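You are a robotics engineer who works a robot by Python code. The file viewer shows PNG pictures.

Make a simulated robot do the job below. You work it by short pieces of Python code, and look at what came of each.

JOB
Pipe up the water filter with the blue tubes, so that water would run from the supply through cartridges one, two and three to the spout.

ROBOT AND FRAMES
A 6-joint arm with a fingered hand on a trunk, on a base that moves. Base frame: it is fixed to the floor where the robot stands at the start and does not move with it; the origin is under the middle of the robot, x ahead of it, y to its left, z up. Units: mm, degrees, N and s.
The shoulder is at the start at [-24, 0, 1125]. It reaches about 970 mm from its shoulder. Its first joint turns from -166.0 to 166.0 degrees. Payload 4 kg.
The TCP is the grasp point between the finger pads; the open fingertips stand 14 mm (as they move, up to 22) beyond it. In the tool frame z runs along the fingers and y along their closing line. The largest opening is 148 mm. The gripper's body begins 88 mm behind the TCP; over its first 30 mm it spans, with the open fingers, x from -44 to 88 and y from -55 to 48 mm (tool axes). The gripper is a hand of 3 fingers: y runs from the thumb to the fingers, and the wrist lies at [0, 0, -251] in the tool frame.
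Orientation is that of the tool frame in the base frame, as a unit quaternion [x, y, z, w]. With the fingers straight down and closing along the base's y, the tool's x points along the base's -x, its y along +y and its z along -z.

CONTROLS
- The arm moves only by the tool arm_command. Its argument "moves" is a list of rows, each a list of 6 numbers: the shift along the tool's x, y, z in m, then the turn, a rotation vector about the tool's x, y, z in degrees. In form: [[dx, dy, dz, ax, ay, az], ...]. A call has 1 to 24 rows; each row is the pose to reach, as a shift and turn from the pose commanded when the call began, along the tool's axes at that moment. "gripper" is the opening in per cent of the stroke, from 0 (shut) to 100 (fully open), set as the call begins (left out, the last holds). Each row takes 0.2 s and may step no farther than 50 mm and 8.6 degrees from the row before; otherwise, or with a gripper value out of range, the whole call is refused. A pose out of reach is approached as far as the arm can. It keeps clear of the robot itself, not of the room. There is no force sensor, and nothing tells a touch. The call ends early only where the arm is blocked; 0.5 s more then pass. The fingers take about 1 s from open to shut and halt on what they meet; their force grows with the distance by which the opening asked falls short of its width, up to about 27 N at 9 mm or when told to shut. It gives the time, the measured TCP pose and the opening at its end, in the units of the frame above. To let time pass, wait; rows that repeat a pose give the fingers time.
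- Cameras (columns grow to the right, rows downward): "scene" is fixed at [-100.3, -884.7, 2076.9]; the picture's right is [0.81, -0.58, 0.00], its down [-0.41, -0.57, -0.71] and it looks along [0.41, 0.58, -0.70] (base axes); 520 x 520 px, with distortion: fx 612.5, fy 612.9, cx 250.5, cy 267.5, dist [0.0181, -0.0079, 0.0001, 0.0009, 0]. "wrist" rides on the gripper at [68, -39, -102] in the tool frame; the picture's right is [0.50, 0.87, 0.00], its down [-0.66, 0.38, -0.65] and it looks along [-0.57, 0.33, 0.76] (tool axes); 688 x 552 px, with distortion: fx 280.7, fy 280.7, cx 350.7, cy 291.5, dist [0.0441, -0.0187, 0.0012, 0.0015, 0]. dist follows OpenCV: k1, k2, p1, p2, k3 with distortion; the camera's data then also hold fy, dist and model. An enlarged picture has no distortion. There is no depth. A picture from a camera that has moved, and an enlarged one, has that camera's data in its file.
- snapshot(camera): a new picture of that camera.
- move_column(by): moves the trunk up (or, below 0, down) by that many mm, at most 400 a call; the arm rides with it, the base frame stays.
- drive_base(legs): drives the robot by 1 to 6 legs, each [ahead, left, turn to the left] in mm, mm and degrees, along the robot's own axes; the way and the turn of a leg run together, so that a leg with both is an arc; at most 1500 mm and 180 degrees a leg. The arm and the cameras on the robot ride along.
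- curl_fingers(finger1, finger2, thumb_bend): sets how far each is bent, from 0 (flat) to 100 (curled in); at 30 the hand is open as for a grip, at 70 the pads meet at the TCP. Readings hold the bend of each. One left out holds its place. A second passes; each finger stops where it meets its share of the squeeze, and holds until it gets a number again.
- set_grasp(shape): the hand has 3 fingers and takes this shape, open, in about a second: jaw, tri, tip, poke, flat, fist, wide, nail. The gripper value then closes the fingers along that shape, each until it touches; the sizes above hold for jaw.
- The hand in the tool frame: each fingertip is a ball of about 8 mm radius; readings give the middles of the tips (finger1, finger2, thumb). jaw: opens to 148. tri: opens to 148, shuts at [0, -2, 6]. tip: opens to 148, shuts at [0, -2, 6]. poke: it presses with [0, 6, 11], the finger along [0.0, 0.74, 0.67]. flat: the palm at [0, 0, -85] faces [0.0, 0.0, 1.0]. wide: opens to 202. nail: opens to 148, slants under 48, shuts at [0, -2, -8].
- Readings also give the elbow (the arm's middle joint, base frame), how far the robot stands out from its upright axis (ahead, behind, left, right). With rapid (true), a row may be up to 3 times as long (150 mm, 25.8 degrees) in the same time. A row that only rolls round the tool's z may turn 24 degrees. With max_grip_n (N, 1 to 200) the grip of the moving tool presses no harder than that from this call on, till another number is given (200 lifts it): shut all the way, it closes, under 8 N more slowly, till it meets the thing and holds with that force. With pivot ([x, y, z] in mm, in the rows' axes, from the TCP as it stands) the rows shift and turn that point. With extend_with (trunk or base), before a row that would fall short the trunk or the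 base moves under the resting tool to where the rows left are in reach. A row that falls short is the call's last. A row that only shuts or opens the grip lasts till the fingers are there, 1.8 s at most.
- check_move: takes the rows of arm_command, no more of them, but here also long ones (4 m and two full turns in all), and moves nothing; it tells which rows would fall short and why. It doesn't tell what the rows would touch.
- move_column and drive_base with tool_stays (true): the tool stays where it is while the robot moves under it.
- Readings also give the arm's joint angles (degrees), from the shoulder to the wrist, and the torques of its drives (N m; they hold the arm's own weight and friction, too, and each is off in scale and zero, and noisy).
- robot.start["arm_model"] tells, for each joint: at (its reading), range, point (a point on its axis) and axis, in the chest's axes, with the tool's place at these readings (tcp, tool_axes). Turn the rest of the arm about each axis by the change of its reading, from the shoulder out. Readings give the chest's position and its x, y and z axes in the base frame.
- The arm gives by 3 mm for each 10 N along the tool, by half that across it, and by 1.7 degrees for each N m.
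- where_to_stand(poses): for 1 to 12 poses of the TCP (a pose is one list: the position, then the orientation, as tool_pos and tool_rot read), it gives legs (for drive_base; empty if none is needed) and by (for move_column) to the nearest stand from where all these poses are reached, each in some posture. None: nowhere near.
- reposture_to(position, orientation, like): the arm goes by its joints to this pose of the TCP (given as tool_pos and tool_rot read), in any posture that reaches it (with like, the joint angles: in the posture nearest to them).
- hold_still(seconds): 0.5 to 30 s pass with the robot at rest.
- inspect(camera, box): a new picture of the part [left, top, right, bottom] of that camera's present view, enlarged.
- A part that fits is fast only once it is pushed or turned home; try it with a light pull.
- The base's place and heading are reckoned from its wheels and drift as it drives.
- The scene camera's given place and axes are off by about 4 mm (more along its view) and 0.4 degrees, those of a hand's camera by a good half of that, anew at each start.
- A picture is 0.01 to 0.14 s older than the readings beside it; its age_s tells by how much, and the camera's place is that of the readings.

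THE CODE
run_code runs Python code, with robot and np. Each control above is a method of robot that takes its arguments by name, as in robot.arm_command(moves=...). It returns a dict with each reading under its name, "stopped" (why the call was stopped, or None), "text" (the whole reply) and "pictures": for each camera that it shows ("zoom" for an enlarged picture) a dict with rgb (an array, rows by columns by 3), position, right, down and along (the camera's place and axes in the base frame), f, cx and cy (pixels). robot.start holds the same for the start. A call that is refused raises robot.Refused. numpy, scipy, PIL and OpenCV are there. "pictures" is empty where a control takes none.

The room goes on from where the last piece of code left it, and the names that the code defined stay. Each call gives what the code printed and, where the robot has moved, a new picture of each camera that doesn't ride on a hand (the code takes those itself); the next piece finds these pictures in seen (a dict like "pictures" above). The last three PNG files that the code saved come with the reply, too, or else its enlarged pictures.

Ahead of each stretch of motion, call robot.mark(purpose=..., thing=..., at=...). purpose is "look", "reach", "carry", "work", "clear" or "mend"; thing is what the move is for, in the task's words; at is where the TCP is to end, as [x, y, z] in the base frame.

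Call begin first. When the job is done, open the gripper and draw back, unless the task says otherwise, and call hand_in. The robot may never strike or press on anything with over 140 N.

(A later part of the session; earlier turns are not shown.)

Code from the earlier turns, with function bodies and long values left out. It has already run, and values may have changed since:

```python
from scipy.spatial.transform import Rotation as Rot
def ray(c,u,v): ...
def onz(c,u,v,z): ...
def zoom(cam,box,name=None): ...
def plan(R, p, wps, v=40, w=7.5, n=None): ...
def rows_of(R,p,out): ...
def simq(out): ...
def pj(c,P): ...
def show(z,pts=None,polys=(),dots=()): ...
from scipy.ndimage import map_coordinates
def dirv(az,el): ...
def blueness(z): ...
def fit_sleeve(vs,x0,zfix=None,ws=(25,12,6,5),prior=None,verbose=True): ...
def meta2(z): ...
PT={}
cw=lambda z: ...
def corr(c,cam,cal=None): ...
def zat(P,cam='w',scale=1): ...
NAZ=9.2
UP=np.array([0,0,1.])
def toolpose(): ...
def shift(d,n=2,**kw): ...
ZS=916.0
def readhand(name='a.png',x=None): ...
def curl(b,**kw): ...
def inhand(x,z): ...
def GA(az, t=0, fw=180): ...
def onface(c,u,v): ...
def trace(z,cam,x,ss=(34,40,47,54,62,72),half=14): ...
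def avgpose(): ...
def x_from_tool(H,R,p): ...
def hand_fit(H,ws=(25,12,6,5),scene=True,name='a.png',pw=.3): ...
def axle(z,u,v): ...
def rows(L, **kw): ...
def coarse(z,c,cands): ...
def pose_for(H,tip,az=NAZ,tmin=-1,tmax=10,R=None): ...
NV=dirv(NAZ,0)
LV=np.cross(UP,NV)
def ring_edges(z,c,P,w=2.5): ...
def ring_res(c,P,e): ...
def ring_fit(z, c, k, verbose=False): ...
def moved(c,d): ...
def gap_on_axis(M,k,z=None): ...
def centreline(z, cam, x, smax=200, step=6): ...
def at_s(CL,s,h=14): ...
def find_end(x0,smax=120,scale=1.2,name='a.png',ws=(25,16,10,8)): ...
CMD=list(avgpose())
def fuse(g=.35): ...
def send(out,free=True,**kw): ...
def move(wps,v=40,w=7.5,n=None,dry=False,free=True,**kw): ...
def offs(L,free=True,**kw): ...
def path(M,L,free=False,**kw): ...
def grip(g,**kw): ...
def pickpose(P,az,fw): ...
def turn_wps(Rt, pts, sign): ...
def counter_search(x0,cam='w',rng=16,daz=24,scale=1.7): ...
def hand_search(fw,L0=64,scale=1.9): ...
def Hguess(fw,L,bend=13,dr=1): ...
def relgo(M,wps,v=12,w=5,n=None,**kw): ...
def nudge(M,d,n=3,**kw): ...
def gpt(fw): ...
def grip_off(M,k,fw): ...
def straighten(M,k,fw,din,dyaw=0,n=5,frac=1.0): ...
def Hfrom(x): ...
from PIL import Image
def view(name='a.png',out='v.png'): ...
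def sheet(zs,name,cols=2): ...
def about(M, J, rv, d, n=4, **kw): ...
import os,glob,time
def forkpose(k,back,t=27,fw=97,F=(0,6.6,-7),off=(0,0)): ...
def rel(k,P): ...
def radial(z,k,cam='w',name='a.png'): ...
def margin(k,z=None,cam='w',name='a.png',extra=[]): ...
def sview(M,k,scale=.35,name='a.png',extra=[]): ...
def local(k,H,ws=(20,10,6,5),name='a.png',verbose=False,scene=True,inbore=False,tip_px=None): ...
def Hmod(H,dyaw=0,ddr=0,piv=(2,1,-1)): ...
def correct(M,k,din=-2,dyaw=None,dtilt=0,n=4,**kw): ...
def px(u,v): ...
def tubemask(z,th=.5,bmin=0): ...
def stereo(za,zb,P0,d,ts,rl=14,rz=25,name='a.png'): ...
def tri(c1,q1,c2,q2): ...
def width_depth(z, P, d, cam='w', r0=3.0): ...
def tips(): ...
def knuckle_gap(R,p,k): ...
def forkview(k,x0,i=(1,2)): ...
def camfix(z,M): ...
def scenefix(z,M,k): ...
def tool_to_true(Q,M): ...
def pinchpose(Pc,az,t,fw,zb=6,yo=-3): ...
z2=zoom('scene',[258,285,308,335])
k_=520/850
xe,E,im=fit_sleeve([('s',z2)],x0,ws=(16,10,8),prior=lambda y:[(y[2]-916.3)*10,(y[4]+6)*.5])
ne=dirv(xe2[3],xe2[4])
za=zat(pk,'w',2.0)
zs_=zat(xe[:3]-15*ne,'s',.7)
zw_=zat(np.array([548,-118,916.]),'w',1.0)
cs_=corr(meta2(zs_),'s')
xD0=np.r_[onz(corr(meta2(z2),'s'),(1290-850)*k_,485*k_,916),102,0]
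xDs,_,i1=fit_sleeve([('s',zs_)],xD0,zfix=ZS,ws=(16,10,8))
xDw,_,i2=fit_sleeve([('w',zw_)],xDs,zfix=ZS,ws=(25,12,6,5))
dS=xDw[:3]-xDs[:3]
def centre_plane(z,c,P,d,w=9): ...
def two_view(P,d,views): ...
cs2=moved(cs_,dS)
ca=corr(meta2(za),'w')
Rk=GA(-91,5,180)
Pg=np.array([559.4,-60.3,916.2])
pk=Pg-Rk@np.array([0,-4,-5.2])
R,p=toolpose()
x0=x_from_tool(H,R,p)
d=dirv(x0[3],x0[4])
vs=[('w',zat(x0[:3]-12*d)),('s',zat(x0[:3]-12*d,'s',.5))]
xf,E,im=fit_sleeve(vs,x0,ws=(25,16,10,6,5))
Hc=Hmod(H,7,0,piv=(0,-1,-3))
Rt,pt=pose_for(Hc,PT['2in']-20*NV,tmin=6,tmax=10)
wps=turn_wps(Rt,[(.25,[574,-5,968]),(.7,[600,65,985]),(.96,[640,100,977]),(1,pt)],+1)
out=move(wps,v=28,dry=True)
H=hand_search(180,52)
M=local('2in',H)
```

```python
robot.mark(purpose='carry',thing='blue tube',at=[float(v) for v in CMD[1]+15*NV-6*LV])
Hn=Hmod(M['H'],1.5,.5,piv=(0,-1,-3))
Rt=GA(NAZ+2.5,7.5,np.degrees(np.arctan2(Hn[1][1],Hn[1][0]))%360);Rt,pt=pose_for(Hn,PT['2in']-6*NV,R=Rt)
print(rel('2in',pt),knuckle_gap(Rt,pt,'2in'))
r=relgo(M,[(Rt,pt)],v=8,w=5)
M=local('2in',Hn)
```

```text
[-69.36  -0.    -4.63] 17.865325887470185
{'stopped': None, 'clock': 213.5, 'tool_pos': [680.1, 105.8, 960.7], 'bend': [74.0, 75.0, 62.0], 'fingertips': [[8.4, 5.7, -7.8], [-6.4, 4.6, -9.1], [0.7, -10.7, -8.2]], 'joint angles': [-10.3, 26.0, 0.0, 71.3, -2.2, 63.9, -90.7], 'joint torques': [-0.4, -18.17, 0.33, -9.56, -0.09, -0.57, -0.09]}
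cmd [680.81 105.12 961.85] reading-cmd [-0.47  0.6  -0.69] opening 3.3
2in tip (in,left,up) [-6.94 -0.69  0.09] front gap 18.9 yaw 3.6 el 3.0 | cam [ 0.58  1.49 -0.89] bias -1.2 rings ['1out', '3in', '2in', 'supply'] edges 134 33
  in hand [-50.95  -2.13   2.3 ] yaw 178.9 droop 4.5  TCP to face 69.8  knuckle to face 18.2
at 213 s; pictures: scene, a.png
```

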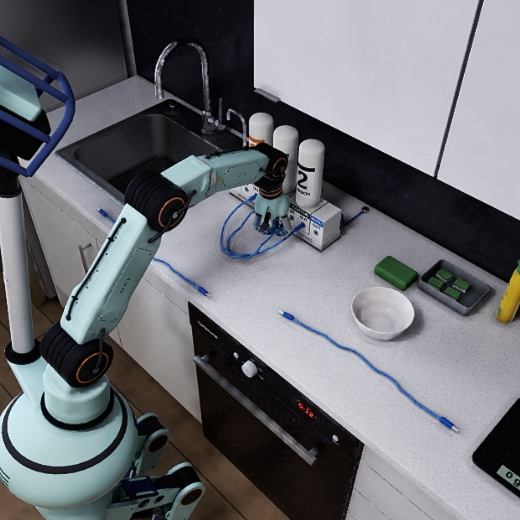

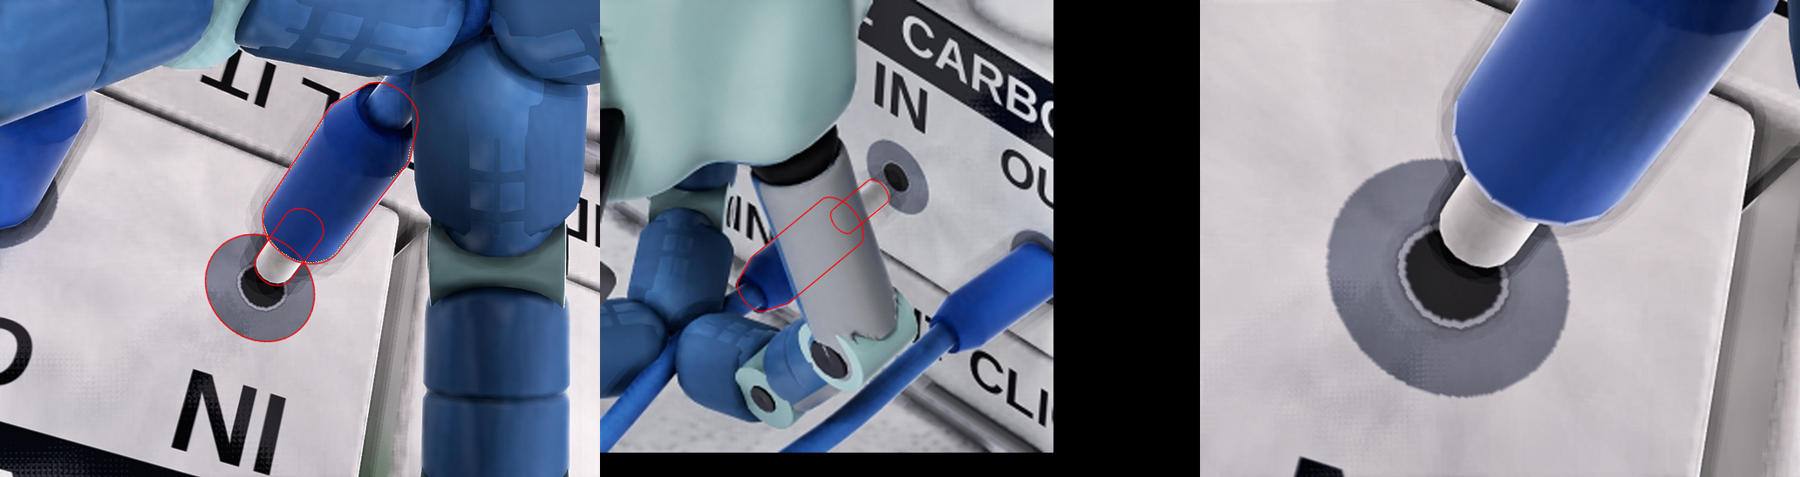

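```python
def compound(M,J,L,**kw):
    # rows: (in,left,up, extra tilt, extra yaw) about the moving point J
    R,p=CMD;out=[]
    for a,b,c_,t,y in L:
        Q=Rot.from_rotvec(np.radians(-t*LV+y*UP)).as_matrix();pn=J+Q@(M['p']-J)+a*NV+b*LV+c_*UP;out.append((Q@R,p+pn-M['p']))
    return send(out,False,**kw)
J=M['x'][:3]-29.7*dirv(M['x'][3],M['x'][4])
robot.mark(purpose='work',thing='blue tube',at=[float(v) for v in CMD[1]+26*NV])
r=compound(M,J,[(3,.6,0,0,0),(6,.7,0,0,0),(8.5,.8,0,0,0),(10.5,1.7,.8,.7,.5),(12.5,2.5,1.5,1.6,1.2),(15.5,2.7,1.7,3,2)])
M=local('2in',Hfrom(np.r_[PT['2in']-6*NV,NAZ,0]),inbore=True)
```

```text
{'stopped': None, 'clock': 215.1, 'tool_pos': [695.5, 110.5, 962.5], 'bend': [74.0, 75.0, 62.0], 'fingertips': [[8.4, 5.7, -7.8], [-6.4, 4.6, -9.1], [0.7, -10.7, -8.2]], 'joint angles': [-10.3, 26.7, 0.0, 70.3, -1.9, 61.7, -92.7], 'joint torques': [-1.67, -18.03, 0.27, -12.41, -0.27, -2.22, -0.02]}
cmd [695.92 109.55 962.44] reading-cmd [-0.63  0.67 -0.27] opening 3.3
2in tip (in,left,up) [6.53 0.14 0.12] front gap 5.5 yaw 1.9 el 1.7 | cam [-0.39  1.26 -0.81] bias -1.1 rings ['1out', '3in', '3out', '2in', 'supply'] edges 123 32
  in hand [-49.59  -4.43   4.9 ] yaw 182.4 droop 8.5  TCP to face 55.3  knuckle to face 6.9
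2in view angle 34.6 tan 0.69
at 215 s; pictures: scene, a.png
```

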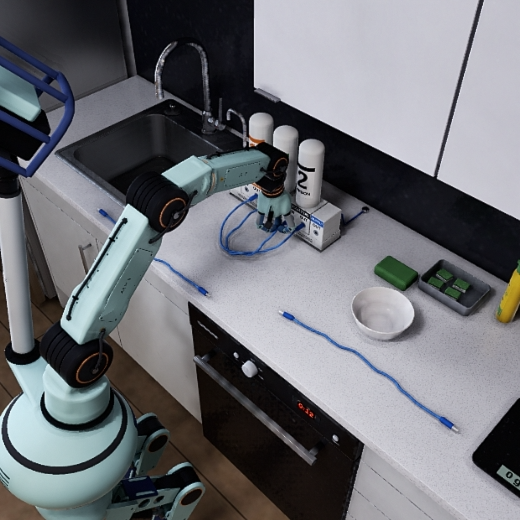

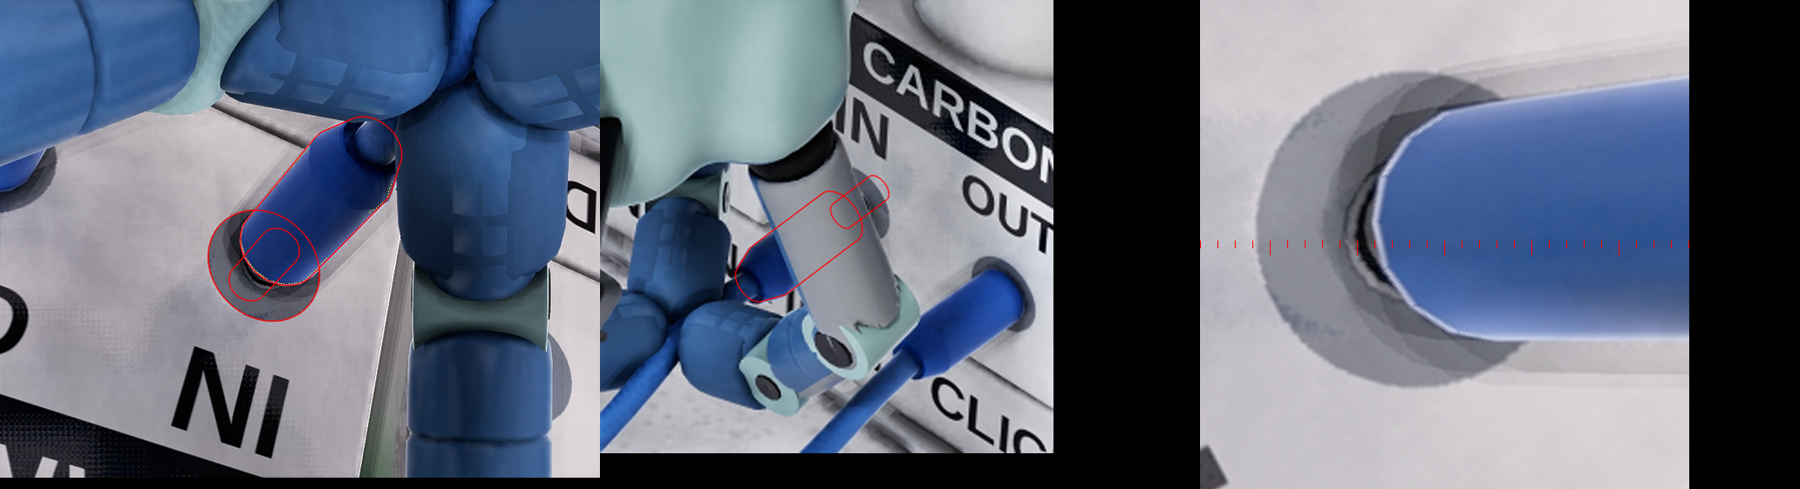

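```python
J=M['x'][:3]-29.7*dirv(M['x'][3],M['x'][4])
r=compound(M,J,[(1.5,.5,.4,1,.7),(3.5,.8,.7,2,1.4),(6,.9,.8,3,2),(8.5,.9,.8,3,2),(10.5,.9,.8,3,2)])
M=local('2in',Hfrom(np.r_[PT['2in']-.5*NV,NAZ,0]),inbore=True)
```

```text
{'stopped': None, 'clock': 216.4, 'tool_pos': [702.7, 111.3, 961.0], 'bend': [74.0, 75.0, 62.0], 'fingertips': [[8.4, 5.7, -7.8], [-6.4, 4.6, -9.1], [0.7, -10.7, -8.2]], 'joint angles': [-10.2, 26.1, 0.0, 72.0, -1.5, 57.5, -95.0], 'joint torques': [-1.07, -18.8, 0.33, -15.27, -0.18, -4.39, -0.08]}
cmd [706.39 111.45 962.18] reading-cmd [-3.53  0.51 -0.86] opening 3.3
2in tip (in,left,up) [14.23 -0.31  1.  ] front gap -2.3 yaw -1.5 el 4.0 | cam [-0.25  1.06 -0.98] bias -0.1 rings ['1out', '3in', '3out', 'supply'] edges 72 30
  in hand [-48.53  -6.76   6.6 ] yaw 188.0 droop 9.3  TCP to face 46.9  knuckle to face 2.2
2in view angle 34.6 tan 0.69
at 216 s; pictures: scene, a.png
```

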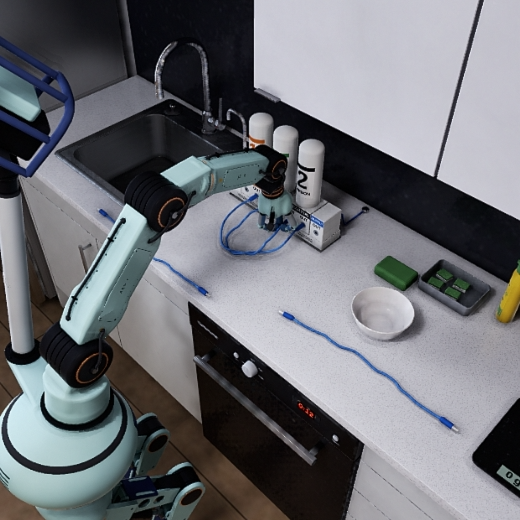

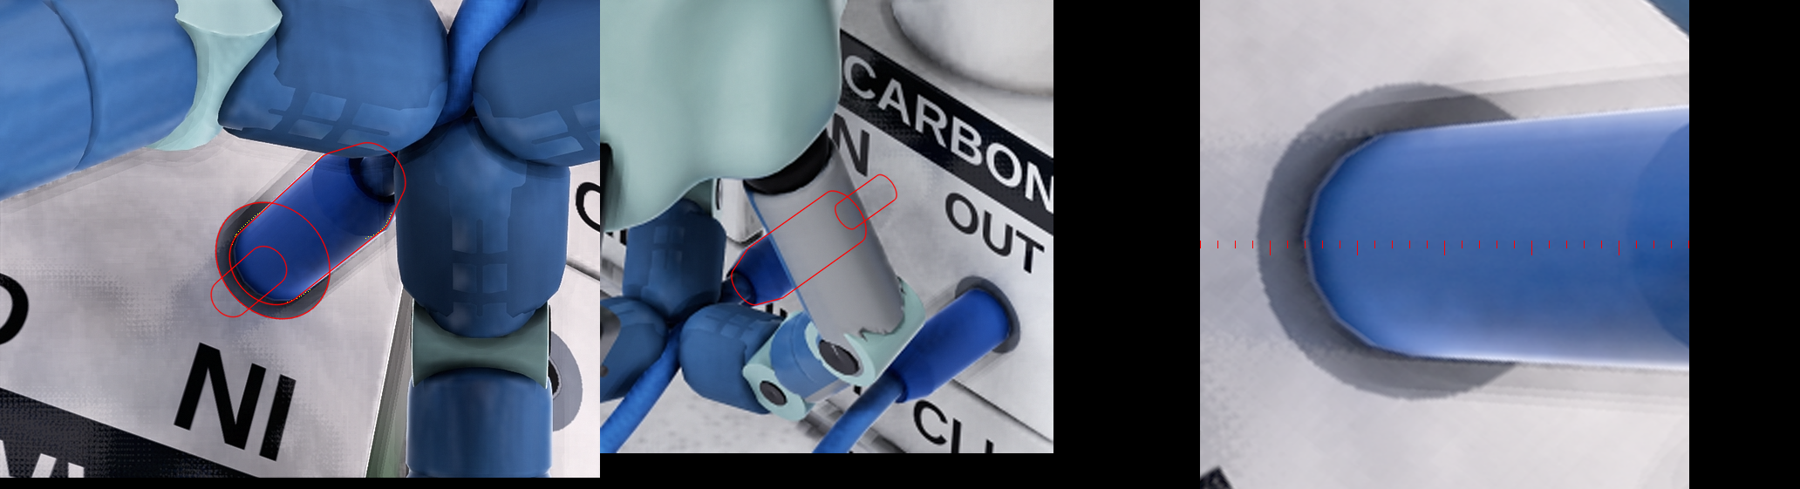

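```python
robot.mark(purpose='work',thing='blue tube',at=[float(v) for v in CMD[1]-12*NV])
r=path(M,[(-4.5,0,0),(-9,0,0),(-12,0,0)])
im0=radial(zat(PT['2in'],'w',.6),'2in')
xA,CLA,zA=find_end([343.5,518.4,ZS,100,0],smax=100,scale=1.2,name='b.png')
for s in (48,53,58): print(s,at_s(CLA,s))
sheet([im0,np.array(Image.open('b.png')),zoom('scene',[70,160,250,340])],'a.png',3);os.remove('b.png')
```

```text
{'stopped': None, 'clock': 217.2, 'tool_pos': [697.7, 110.6, 963.1], 'bend': [74.0, 75.0, 62.0], 'fingertips': [[8.4, 5.7, -7.8], [-6.4, 4.6, -9.1], [0.7, -10.7, -8.2]], 'joint angles': [-10.3, 24.4, 0.0, 74.7, -1.5, 56.0, -95.0], 'joint torques': [-0.42, -17.25, 0.41, -7.25, -0.32, 1.78, -0.06]}
cmd [694.55 109.53 962.18] reading-cmd [3.   1.42 0.06] opening 3.3
2in view angle 33.4 tan 0.66
sleeve [343.52 518.16 916.   100.05   0.01] [(77, 0.58, 0.36)]
48 (array([351.47, 470.87, 915.19]), np.float64(97.47515621633589))
53 (array([352.06, 466.88, 914.96]), np.float64(96.84690913137199))
58 (array([352.59, 463.18, 914.75]), np.float64(96.03126669147325))
at 217 s; pictures: scene, a.png
```

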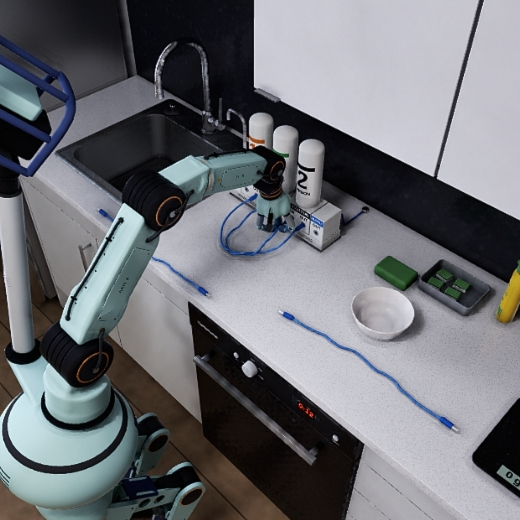

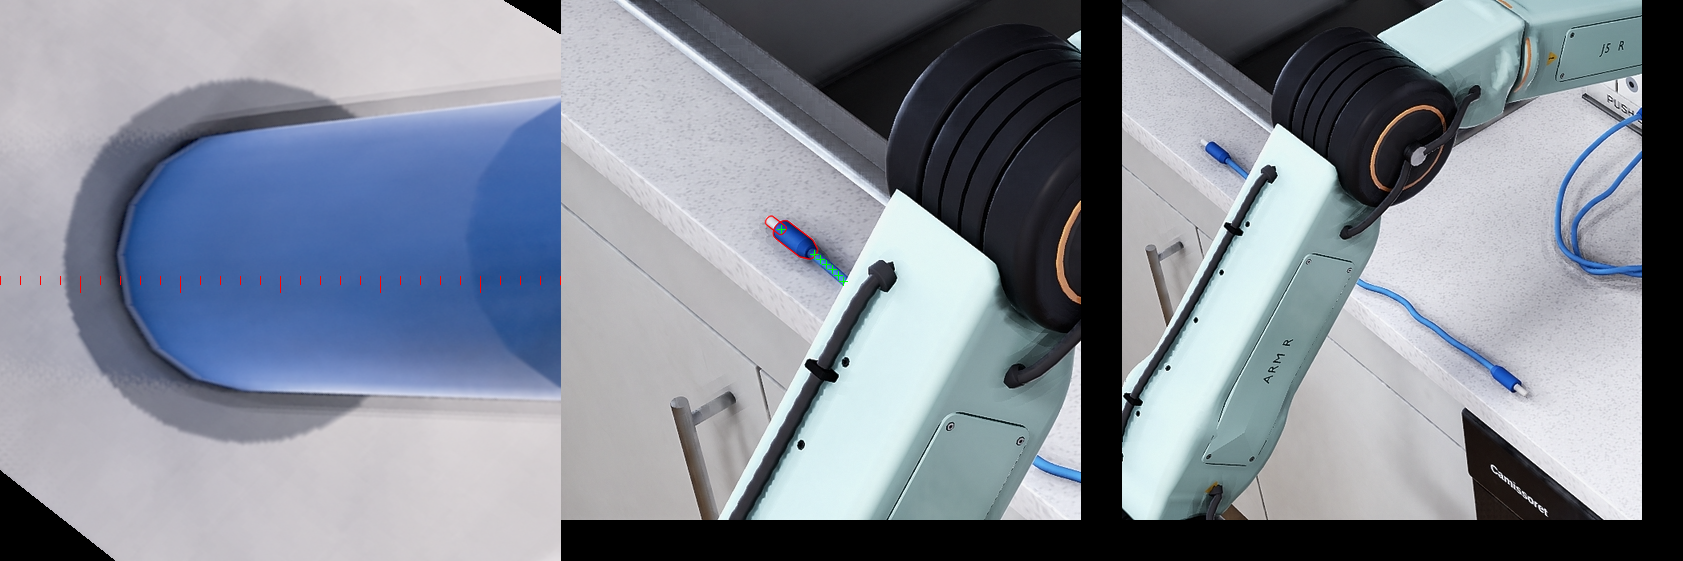

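```python
Pg,azg=at_s(CLA,55);Pg[2]=915
def pick2(Pg,az,fw,t=5,zt=-5.0):
    Rk=GA(az,t,fw);return Rk,Pg-Rk@(4*dirv({180:270,120:30}[fw],0)+[0,0,zt])
Rk,pk=pick2(Pg,98.5,120,t=4,zt=-4.5);print(pk)
p0=CMD[1].copy();R0=CMD[0].copy()
wps=[(R0,p0+10*UP-1*NV)]+turn_wps(Rk,[(.02,p0+24*UP-14*NV),(.3,[600,190,1010]),(.85,[410,405,995]),(1,pk+[0,0,34])],+1)
out=[(R0,p0+2.5*NV),(R0,p0+2*NV+3*UP)]+plan(R0,p0+2*NV+3*UP,wps,40,7.8)
Q=simq(out);print(len(out),Q.min(0).round(0),Q.max(0).round(0),min(knuckle_gap(a,b,'2in') for a,b in out))
robot.mark(purpose='clear',thing='blue tube',at=[float(v) for v in out[3][1]])
robot.mark(purpose='reach',thing='blue tube',at=[float(v) for v in pk])
r=send(out,True,gripper=15)
xw,im=counter_search(xA,'w',rng=6,daz=6)
za=zat(pk,'w',2.2);CLw=centreline(za,'w',xw,100)
print(at_s(CLw,55),at_s(CLA,55))
sheet([im,show(za,None,[],pj(corr(meta2(za),'w'),CLw[1]))],'a.png',2)
```

```text
[356.21 466.31 910.51]
18 [-60.  11.   0.  75.  -8.  56. -96.   0.] [-10.  24.   0.  91.  -1.  64. -65.   0.] 8.700182089393536
{'stopped': None, 'clock': 221.3, 'tool_pos': [357.4, 466.0, 944.4], 'bend': [70.0, 69.0, 57.0], 'fingertips': [[16.6, 9.5, -8.1], [-17.7, 10.0, -7.3], [0.0, -18.7, -8.1]], 'joint angles': [-60.0, 23.0, 0.0, 87.9, -8.5, 60.5, -65.0], 'joint torques': [-3.05, -15.14, 0.4, -8.16, -0.07, -0.2, -0.09]}
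cmd [356.72 466.56 944.34] reading-cmd [ 1.44  0.72 -0.49] opening 22.8
sleeve [345.2  518.25 916.    98.86  -0.  ] [(99, 0.72, -0.27)]
(array([354.36, 464.4 , 914.78]), np.float64(101.9001548183138)) (array([352.3 , 465.4 , 914.88]), np.float64(96.56531720398117))
at 221 s; pictures: scene, a.png
```

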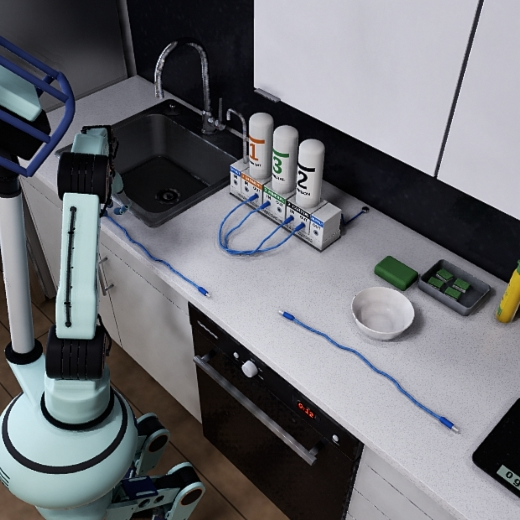

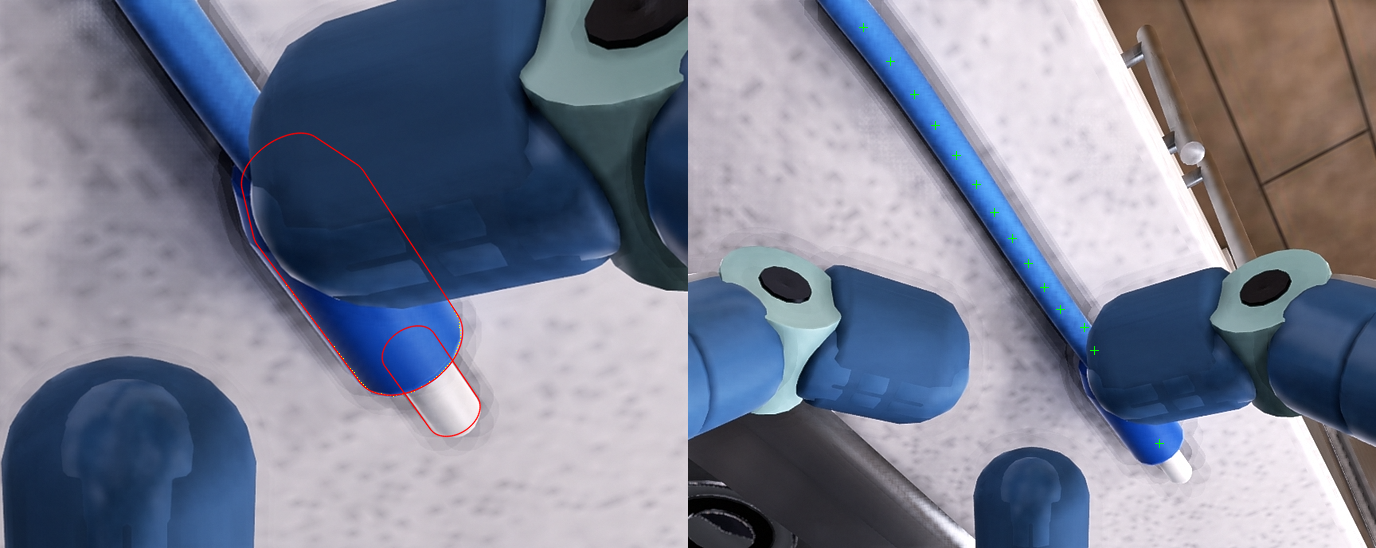

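```python
Rk,pk=pick2(np.array([353.8,464.6,914.8]),99.5,120,t=4,zt=-4.6);print(pk)
r=move([(Rk,pk+[0,0,8]),(Rk,pk)],v=14,free=False)
robot.mark(purpose='carry',thing='blue tube',at=[float(v) for v in PT['spout']-87*NV])
r=offs([[0,0,0]]*4,False,gripper=0,max_grip_n=5)
r=offs([[1,0,6],[4,0,14],[9,0,22]],True)
H=hand_search(120,55);xf,H,vs=hand_fit(H)
```

```text
[357.69 465.58 910.21]
{'stopped': None, 'clock': 222.5, 'tool_pos': [358.8, 465.1, 910.6], 'bend': [70.0, 69.0, 57.0], 'fingertips': [[16.6, 9.5, -8.1], [-17.7, 10.0, -7.3], [-0.3, -18.6, -9.5]], 'joint angles': [-59.2, 25.3, 0.0, 89.8, -8.5, 56.8, -66.2], 'joint torques': [-3.36, -15.28, 0.28, -7.68, -0.27, -0.14, 0.03]}
cmd [357.69 465.58 910.21] reading-cmd [1.19 1.   0.07] opening 23.1
{'stopped': None, 'clock': 224.1, 'tool_pos': [359.9, 467.4, 910.7], 'bend': [73.0, 73.0, 63.0], 'fingertips': [[10.8, 5.7, -7.3], [-9.0, 5.3, -6.8], [0.7, -9.1, -9.3]], 'joint angles': [-59.2, 25.3, 0.0, 89.7, -8.4, 56.8, -66.2], 'joint torques': [-3.26, -14.02, 0.04, -7.46, -0.34, 0.08, 0.01]}
cmd [357.69 465.58 910.21] reading-cmd [ 1.71  1.81 -0.07] opening 2.4
{'stopped': None, 'clock': 225.5, 'tool_pos': [368.3, 467.1, 932.5], 'bend': [73.0, 74.0, 63.0], 'fingertips': [[10.8, 5.7, -7.3], [-7.7, 3.8, -6.3], [0.7, -9.1, -9.3]], 'joint angles': [-58.9, 24.5, 0.0, 86.9, -8.1, 60.3, -67.2], 'joint torques': [-3.32, -15.15, 0.03, -8.87, -0.04, 0.07, -0.05]}
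cmd [367.03 466.55 932.22] reading-cmd [0.97 2.78 0.02] opening 1.6
coarse 0.28
sleeve [351.62 518.99 934.93 101.81  -0.51] [(230, 0.81, 0.02)]
in hand: front [-19.36  48.05   0.34] tip [-24.87  58.67   1.22] yaw 117.44602221523185 droop 4.197323445825197
at 226 s; pictures: scene, a.png
```

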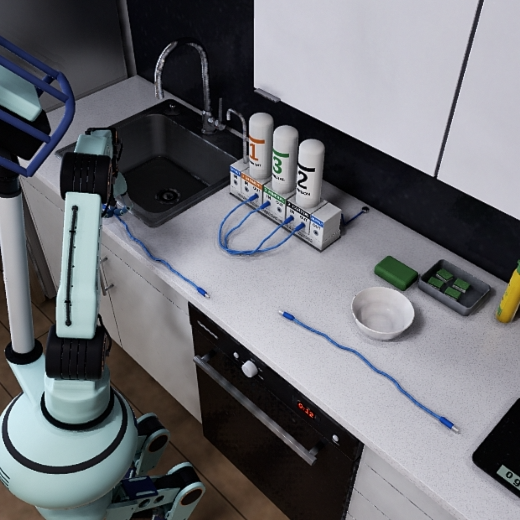

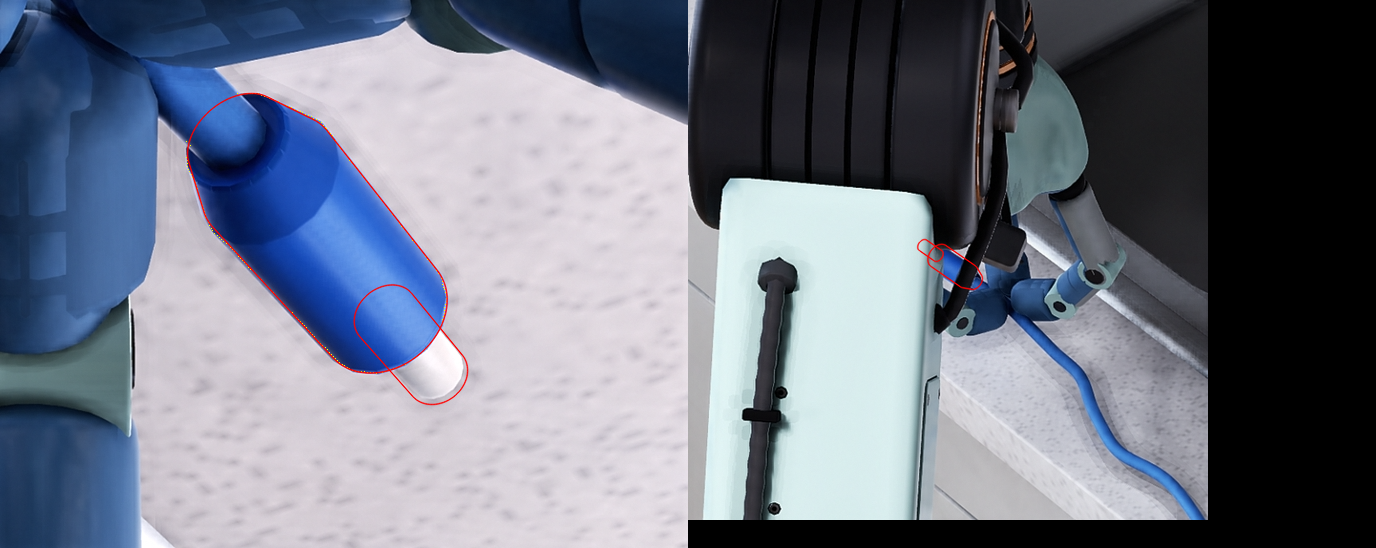

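```python
z=zoom('scene',[130,20,290,180]);c=corr(meta2(z),'s');Image.fromarray(z['rgb']).resize((1040,1040)).save('a.png')
full=corr(meta2(robot.snapshot(camera='scene')['pictures']['scene']),'s')
B1=onz(full,210,131,909.6);print('big tap base',B1)
def inplane(c,q,P,n):
    o,d=ray(c,*q);return o+d*((P-o)@n)/(d@n)
print('big tap tip',inplane(full,(159.5,97),B1,LV),'top',inplane(full,(180,40),B1,LV))
B2=PT['spout']+45*NV;print('small tap',inplane(full,(246,150),PT['spout'],LV),[onz(full,229,118,h) for h in (1050,1100,1150)])
print('sink corner',onz(full,152,226,909.6),onz(full,230,185,909.6))
```

```text
big tap base [846.15 701.5  909.6 ]
big tap tip [ 653.62  670.32 1117.65] top [ 750.81  686.06 1266.46]
small tap [ 757.14  353.67 1057.98] [array([ 821.34,  538.91, 1050.  ]), array([ 776.53,  469.7 , 1100.  ]), array([ 731.71,  400.49, 1150.  ])]
sink corner [437.85 376.05 909.6 ] [731.27 406.02 909.6 ]
at 226 s; pictures: a.png
```

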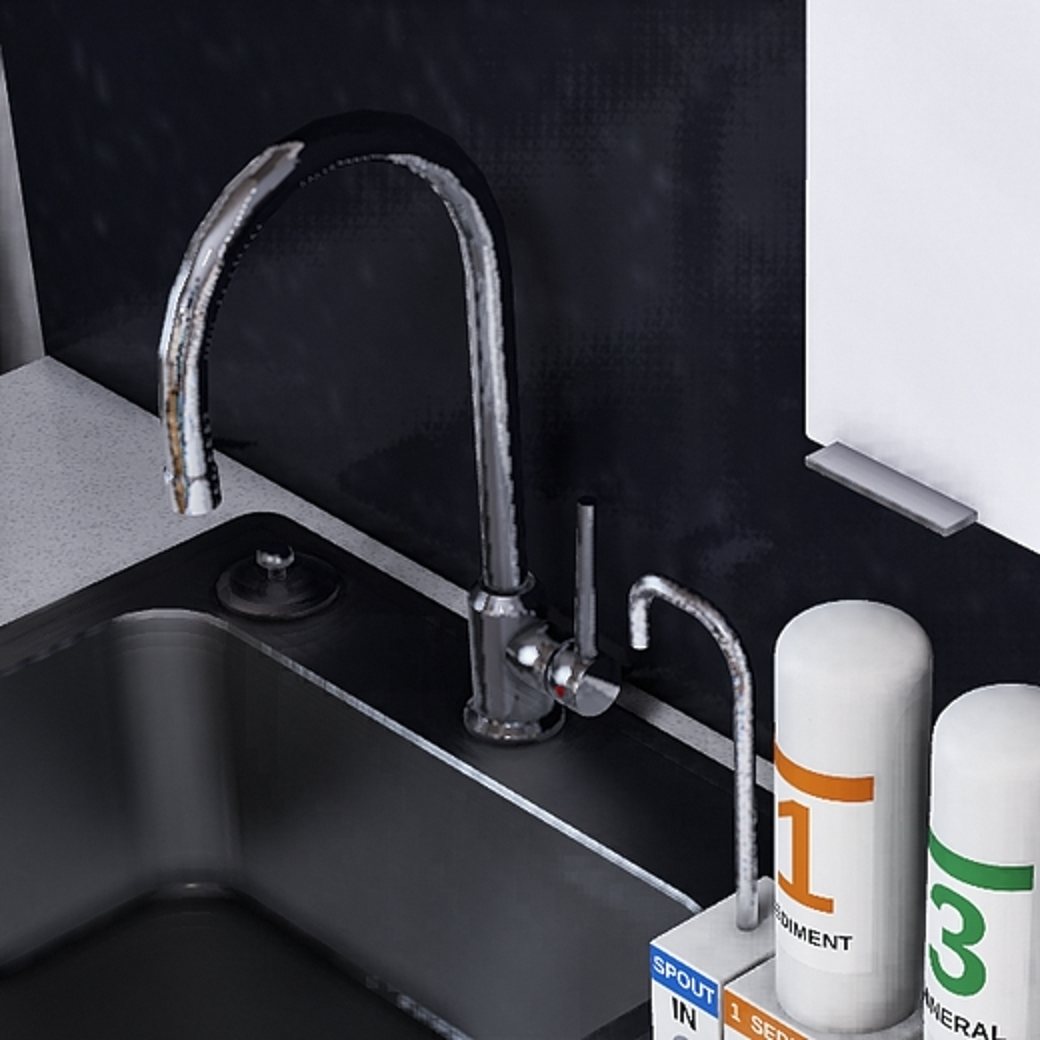

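```python
Hc=Hmod(H,-3,1,piv=(2,1,-3))
Rt,pt=pose_for(Hc,PT['spout']-20*NV,tmin=7,tmax=10);print(pt)
robot.mark(purpose='carry',thing='blue tube',at=[float(v) for v in pt])
wps=turn_wps(Rt,[(.06,[455,440,960]),(.45,[555,385,970]),(.9,[608,341,966]),(1,pt)],-1)
out=plan(*CMD,wps,34,7.5);Q=simq(out+[(Rt,pt+40*NV)]);print(len(out),Q.min(0).round(0),Q.max(0).round(0),Q[-1].round(0))
print(robot.check_move(moves=rows_of(*CMD,out+[(Rt,pt+40*NV)]))['text'])
```

```text
[630.62 328.15 959.76]
17 [-57.  25.   0.  43.  -9.  61. -71.   0.] [-32.  43.   0.  86.  -6.  78.   1.   0.] [-32.  43.   0.  43.  -9.  78.  -1.   0.]
every row is in reach
fingertips at the last pose, as now bent (base frame): [[668.0, 345.0, 966.0], [678.0, 330.0, 967.0], [662.0, 329.0, 966.0]]
at 226 s; pictures: scene
```

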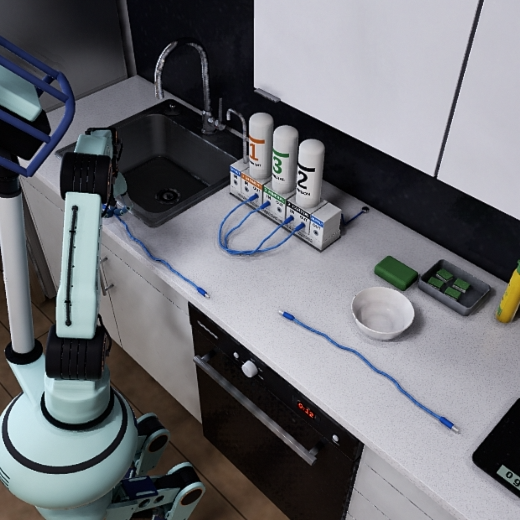

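```python
r=send(out,True,gripper=0,max_grip_n=15)
H=hand_search(120,53);M=local('spout',H)
```

```text
{'stopped': None, 'clock': 229.4, 'tool_pos': [630.5, 328.3, 958.9], 'bend': [73.0, 74.0, 63.0], 'fingertips': [[10.4, 4.3, -6.9], [-8.1, 3.0, -8.0], [0.7, -9.1, -9.3]], 'joint angles': [-33.3, 34.1, 0.0, 59.8, -9.5, 70.6, 1.6], 'joint torques': [-2.13, -19.66, 0.39, -9.58, -0.32, -0.26, -0.06]}
cmd [630.6  328.17 959.31] reading-cmd [-0.06  0.08 -1.29] opening 0.7
coarse 0.31
spout tip (in,left,up) [-20.46   1.06  -2.39] front gap 32.5 yaw -1.0 el 0.9 | cam [ 0.33  1.6  -0.46] bias -1.5 rings ['spout', '1in', '1out', '3in'] edges 129 8
  in hand [-16.61  47.99   1.05] yaw 115.5 droop 6.0  TCP to face 82.8  knuckle to face 32.2
at 229 s; pictures: scene, a.png
```

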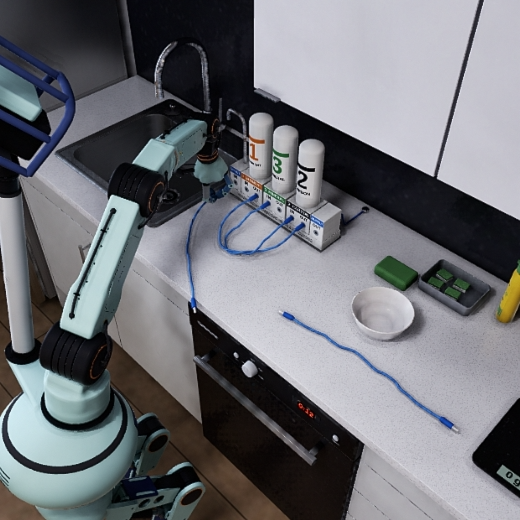

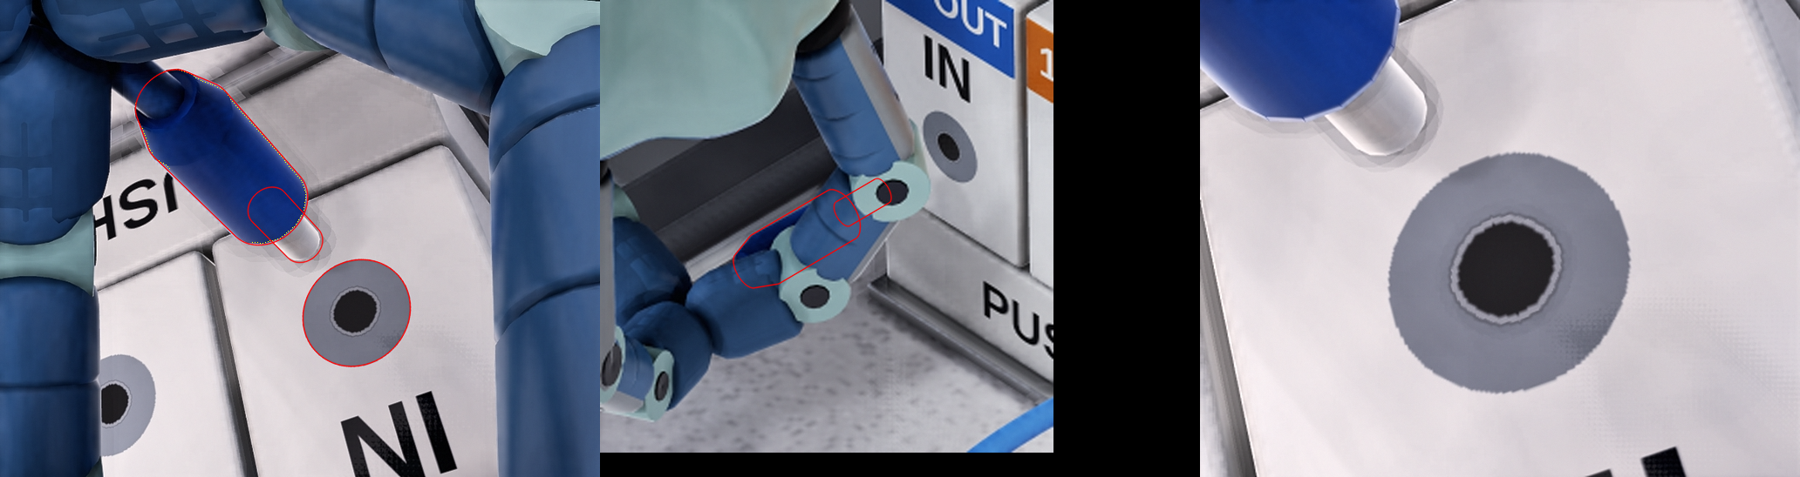

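```python
robot.mark(purpose='carry',thing='blue tube',at=[float(v) for v in CMD[1]+17*NV])
r=correct(M,'spout',-3.5,dyaw=-1.5,dtilt=2,n=4)
M=local('spout',M['H'])
```

```text
{'stopped': None, 'clock': 230.5, 'tool_pos': [648.3, 330.4, 959.2], 'bend': [73.0, 74.0, 63.0], 'fingertips': [[10.4, 4.3, -6.9], [-8.1, 3.0, -8.0], [0.7, -9.1, -9.3]], 'joint angles': [-32.8, 35.9, 0.0, 56.5, -10.2, 70.5, 2.4], 'joint torques': [-3.0, -20.03, 0.22, -8.93, -0.36, -0.27, 0.01]}
cmd [647.38 331.47 959.52] reading-cmd [ 0.3  -1.12 -0.86] opening 0.7
spout tip (in,left,up) [-3.77 -1.68  0.13] front gap 15.7 yaw -2.2 el 2.5 | cam [ 0.7   0.65 -0.13] bias -1.5 rings ['spout', '1in', '1out', '3in'] edges 133 8
  in hand [-16.57  47.97   0.84] yaw 115.4 droop 6.1  TCP to face 65.9  knuckle to face 17.3
at 231 s; pictures: scene, a.png
```

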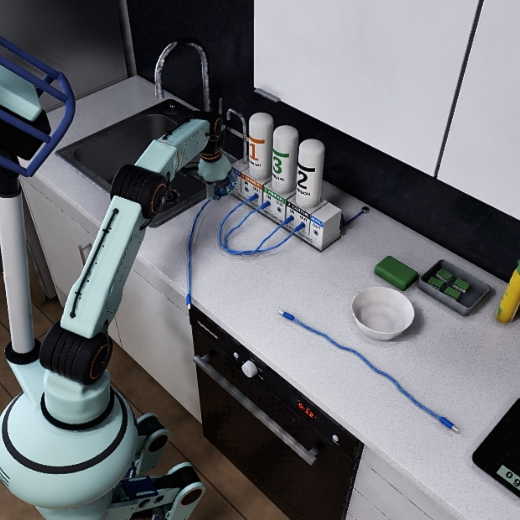

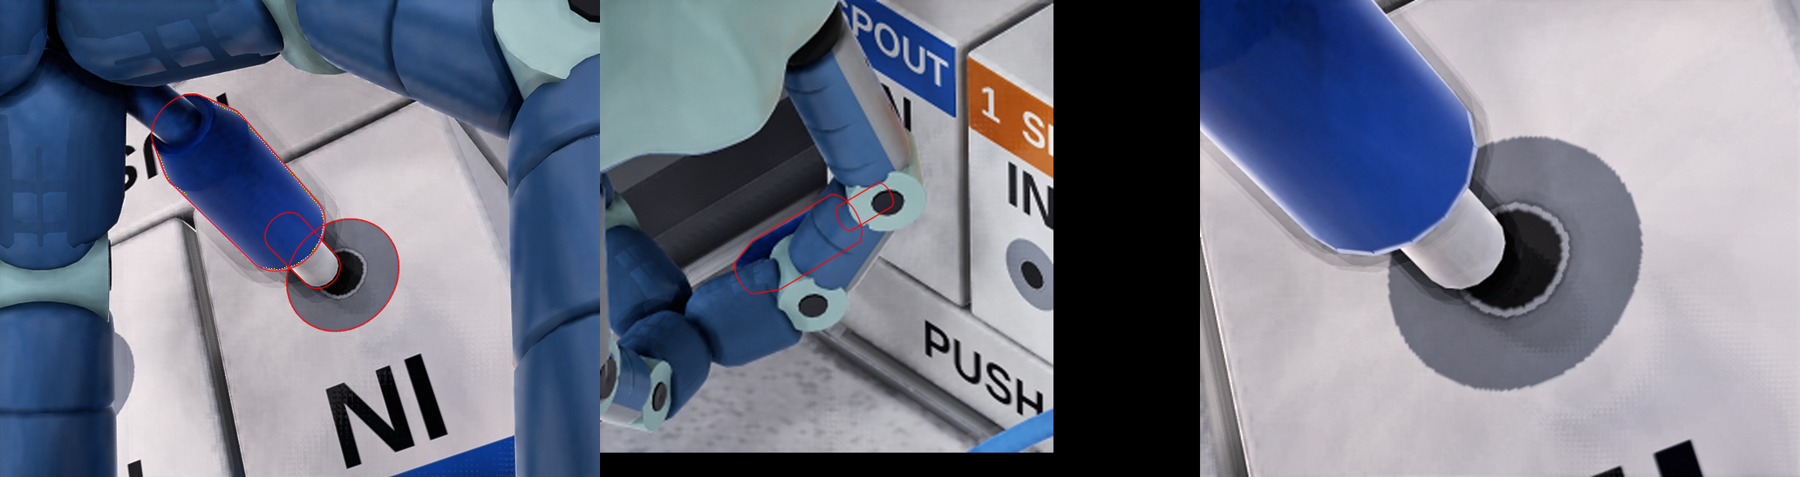

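```python
J=M['x'][:3]-29.7*dirv(M['x'][3],M['x'][4])
robot.mark(purpose='work',thing='blue tube',at=[float(v) for v in CMD[1]+23*NV])
r=compound(M,J,[(1,1.5,-.1,0,0),(3,1.7,-.1,0,0),(5.3,1.7,-.1,0,0),(7.3,1.2,.6,.6,-.4),(9.3,.7,1.2,1.4,-1),(12.3,.5,1.5,2.5,-1.7)])
M=local('spout',Hfrom(np.r_[PT['spout']-6*NV,NAZ,0]),inbore=True)
```

```text
{'stopped': None, 'clock': 232.2, 'tool_pos': [659.1, 335.1, 959.1], 'bend': [73.0, 75.0, 63.0], 'fingertips': [[11.1, 2.4, -7.1], [-5.7, 2.4, -8.9], [-0.1, -10.8, -6.1]], 'joint angles': [-33.1, 36.5, 0.0, 55.9, -11.8, 68.2, 5.1], 'joint torques': [-1.59, -20.49, 0.54, -11.54, -1.01, -1.85, 0.03]}
cmd [659.46 334.55 960.13] reading-cmd [-0.17  0.3  -1.22] opening 0.1
spout tip (in,left,up) [2.1  0.24 0.43] front gap 9.7 yaw -7.9 el -6.7 | cam [ 0.86  1.55 -0.21] bias -0.9 rings ['spout', '1out', '3in'] edges 79 34
  in hand [-12.44  43.01  -0.35] yaw 119.3 droop 17.8  TCP to face 53.4  knuckle to face 7.9
spout view angle 35.2 tan 0.71
at 232 s; pictures: scene, a.png
```

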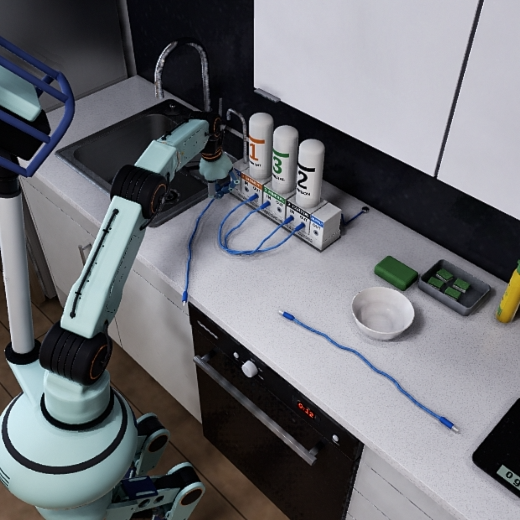

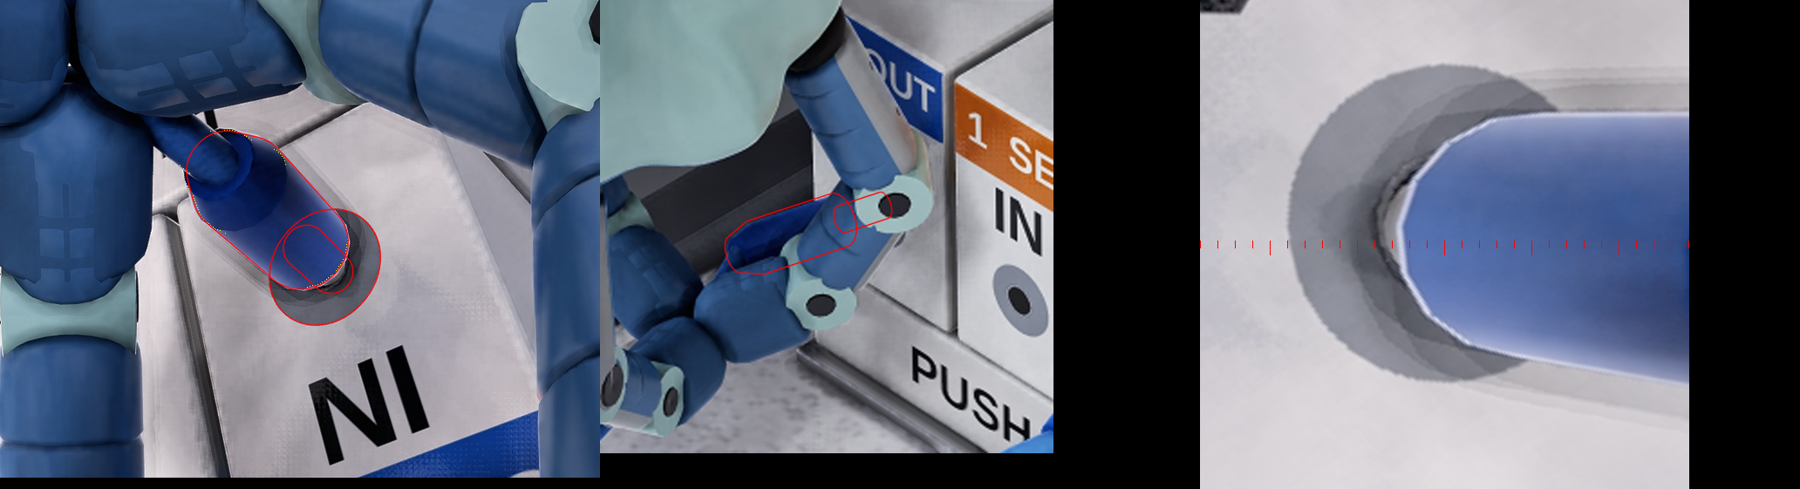

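```python
gt=np.array([2.5,0,-2.5]);g=M['p']+M['R']@gt;o=rel('spout',g);print('grip',o,'rear',rel('spout',M['x'][:3]-29.7*dirv(M['x'][3],M['x'][4])))
robot.mark(purpose='mend',thing='blue tube',at=[float(v) for v in CMD[1]-4*NV-o[1]*LV-o[2]*UP])
r=compound(M,g,[(-2*f-2*f*(2-f),-o[1]*f,-o[2]*f,-9.5*f,-8*f) for f in (.25,.55,.85,1)])
M=local('spout',Hfrom(np.r_[PT['spout']-9*NV,NAZ-2,-2]),inbore=True)
print('grip',rel('spout',M['p']+M['R']@gt),'rear',rel('spout',M['x'][:3]-29.7*dirv(M['x'][3],M['x'][4])))
sheet([zat(M['p']+10*NV,'w',1.5),zat(M['p']+20*NV,'s',.4)],'b.png',2)
```

```text
grip [-54.77   0.22  -4.83] rear [-38.92   5.93   5.29]
{'stopped': None, 'clock': 233.3, 'tool_pos': [656.5, 333.2, 963.6], 'bend': [73.0, 75.0, 63.0], 'fingertips': [[10.1, 3.0, -7.3], [-7.2, 2.4, -8.9], [-0.1, -10.8, -6.1]], 'joint angles': [-32.1, 46.0, 0.0, 35.9, -7.8, 87.4, 9.4], 'joint torques': [-1.73, -21.46, 0.6, -10.77, -0.63, -0.69, 0.03]}
cmd [654.85 333.43 964.79] reading-cmd [ 1.26 -0.45 -1.18] opening 0.0
spout tip (in,left,up) [2.36 0.14 0.38] front gap 9.5 yaw -3.5 el -7.1 | cam [ 1.12  1.5  -1.51] bias -1.3 rings ['spout', '1in', '3in'] edges 168 35
  in hand [-6.51 47.49 -3.71] yaw 106.5 droop 8.8  TCP to face 57.1  knuckle to face 9.0
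spout view angle 44.6 tan 0.99
grip [-57.77  -1.21  -0.64] rear [-38.94   2.68   5.56]
at 233 s; pictures: scene, a.png, b.png
```

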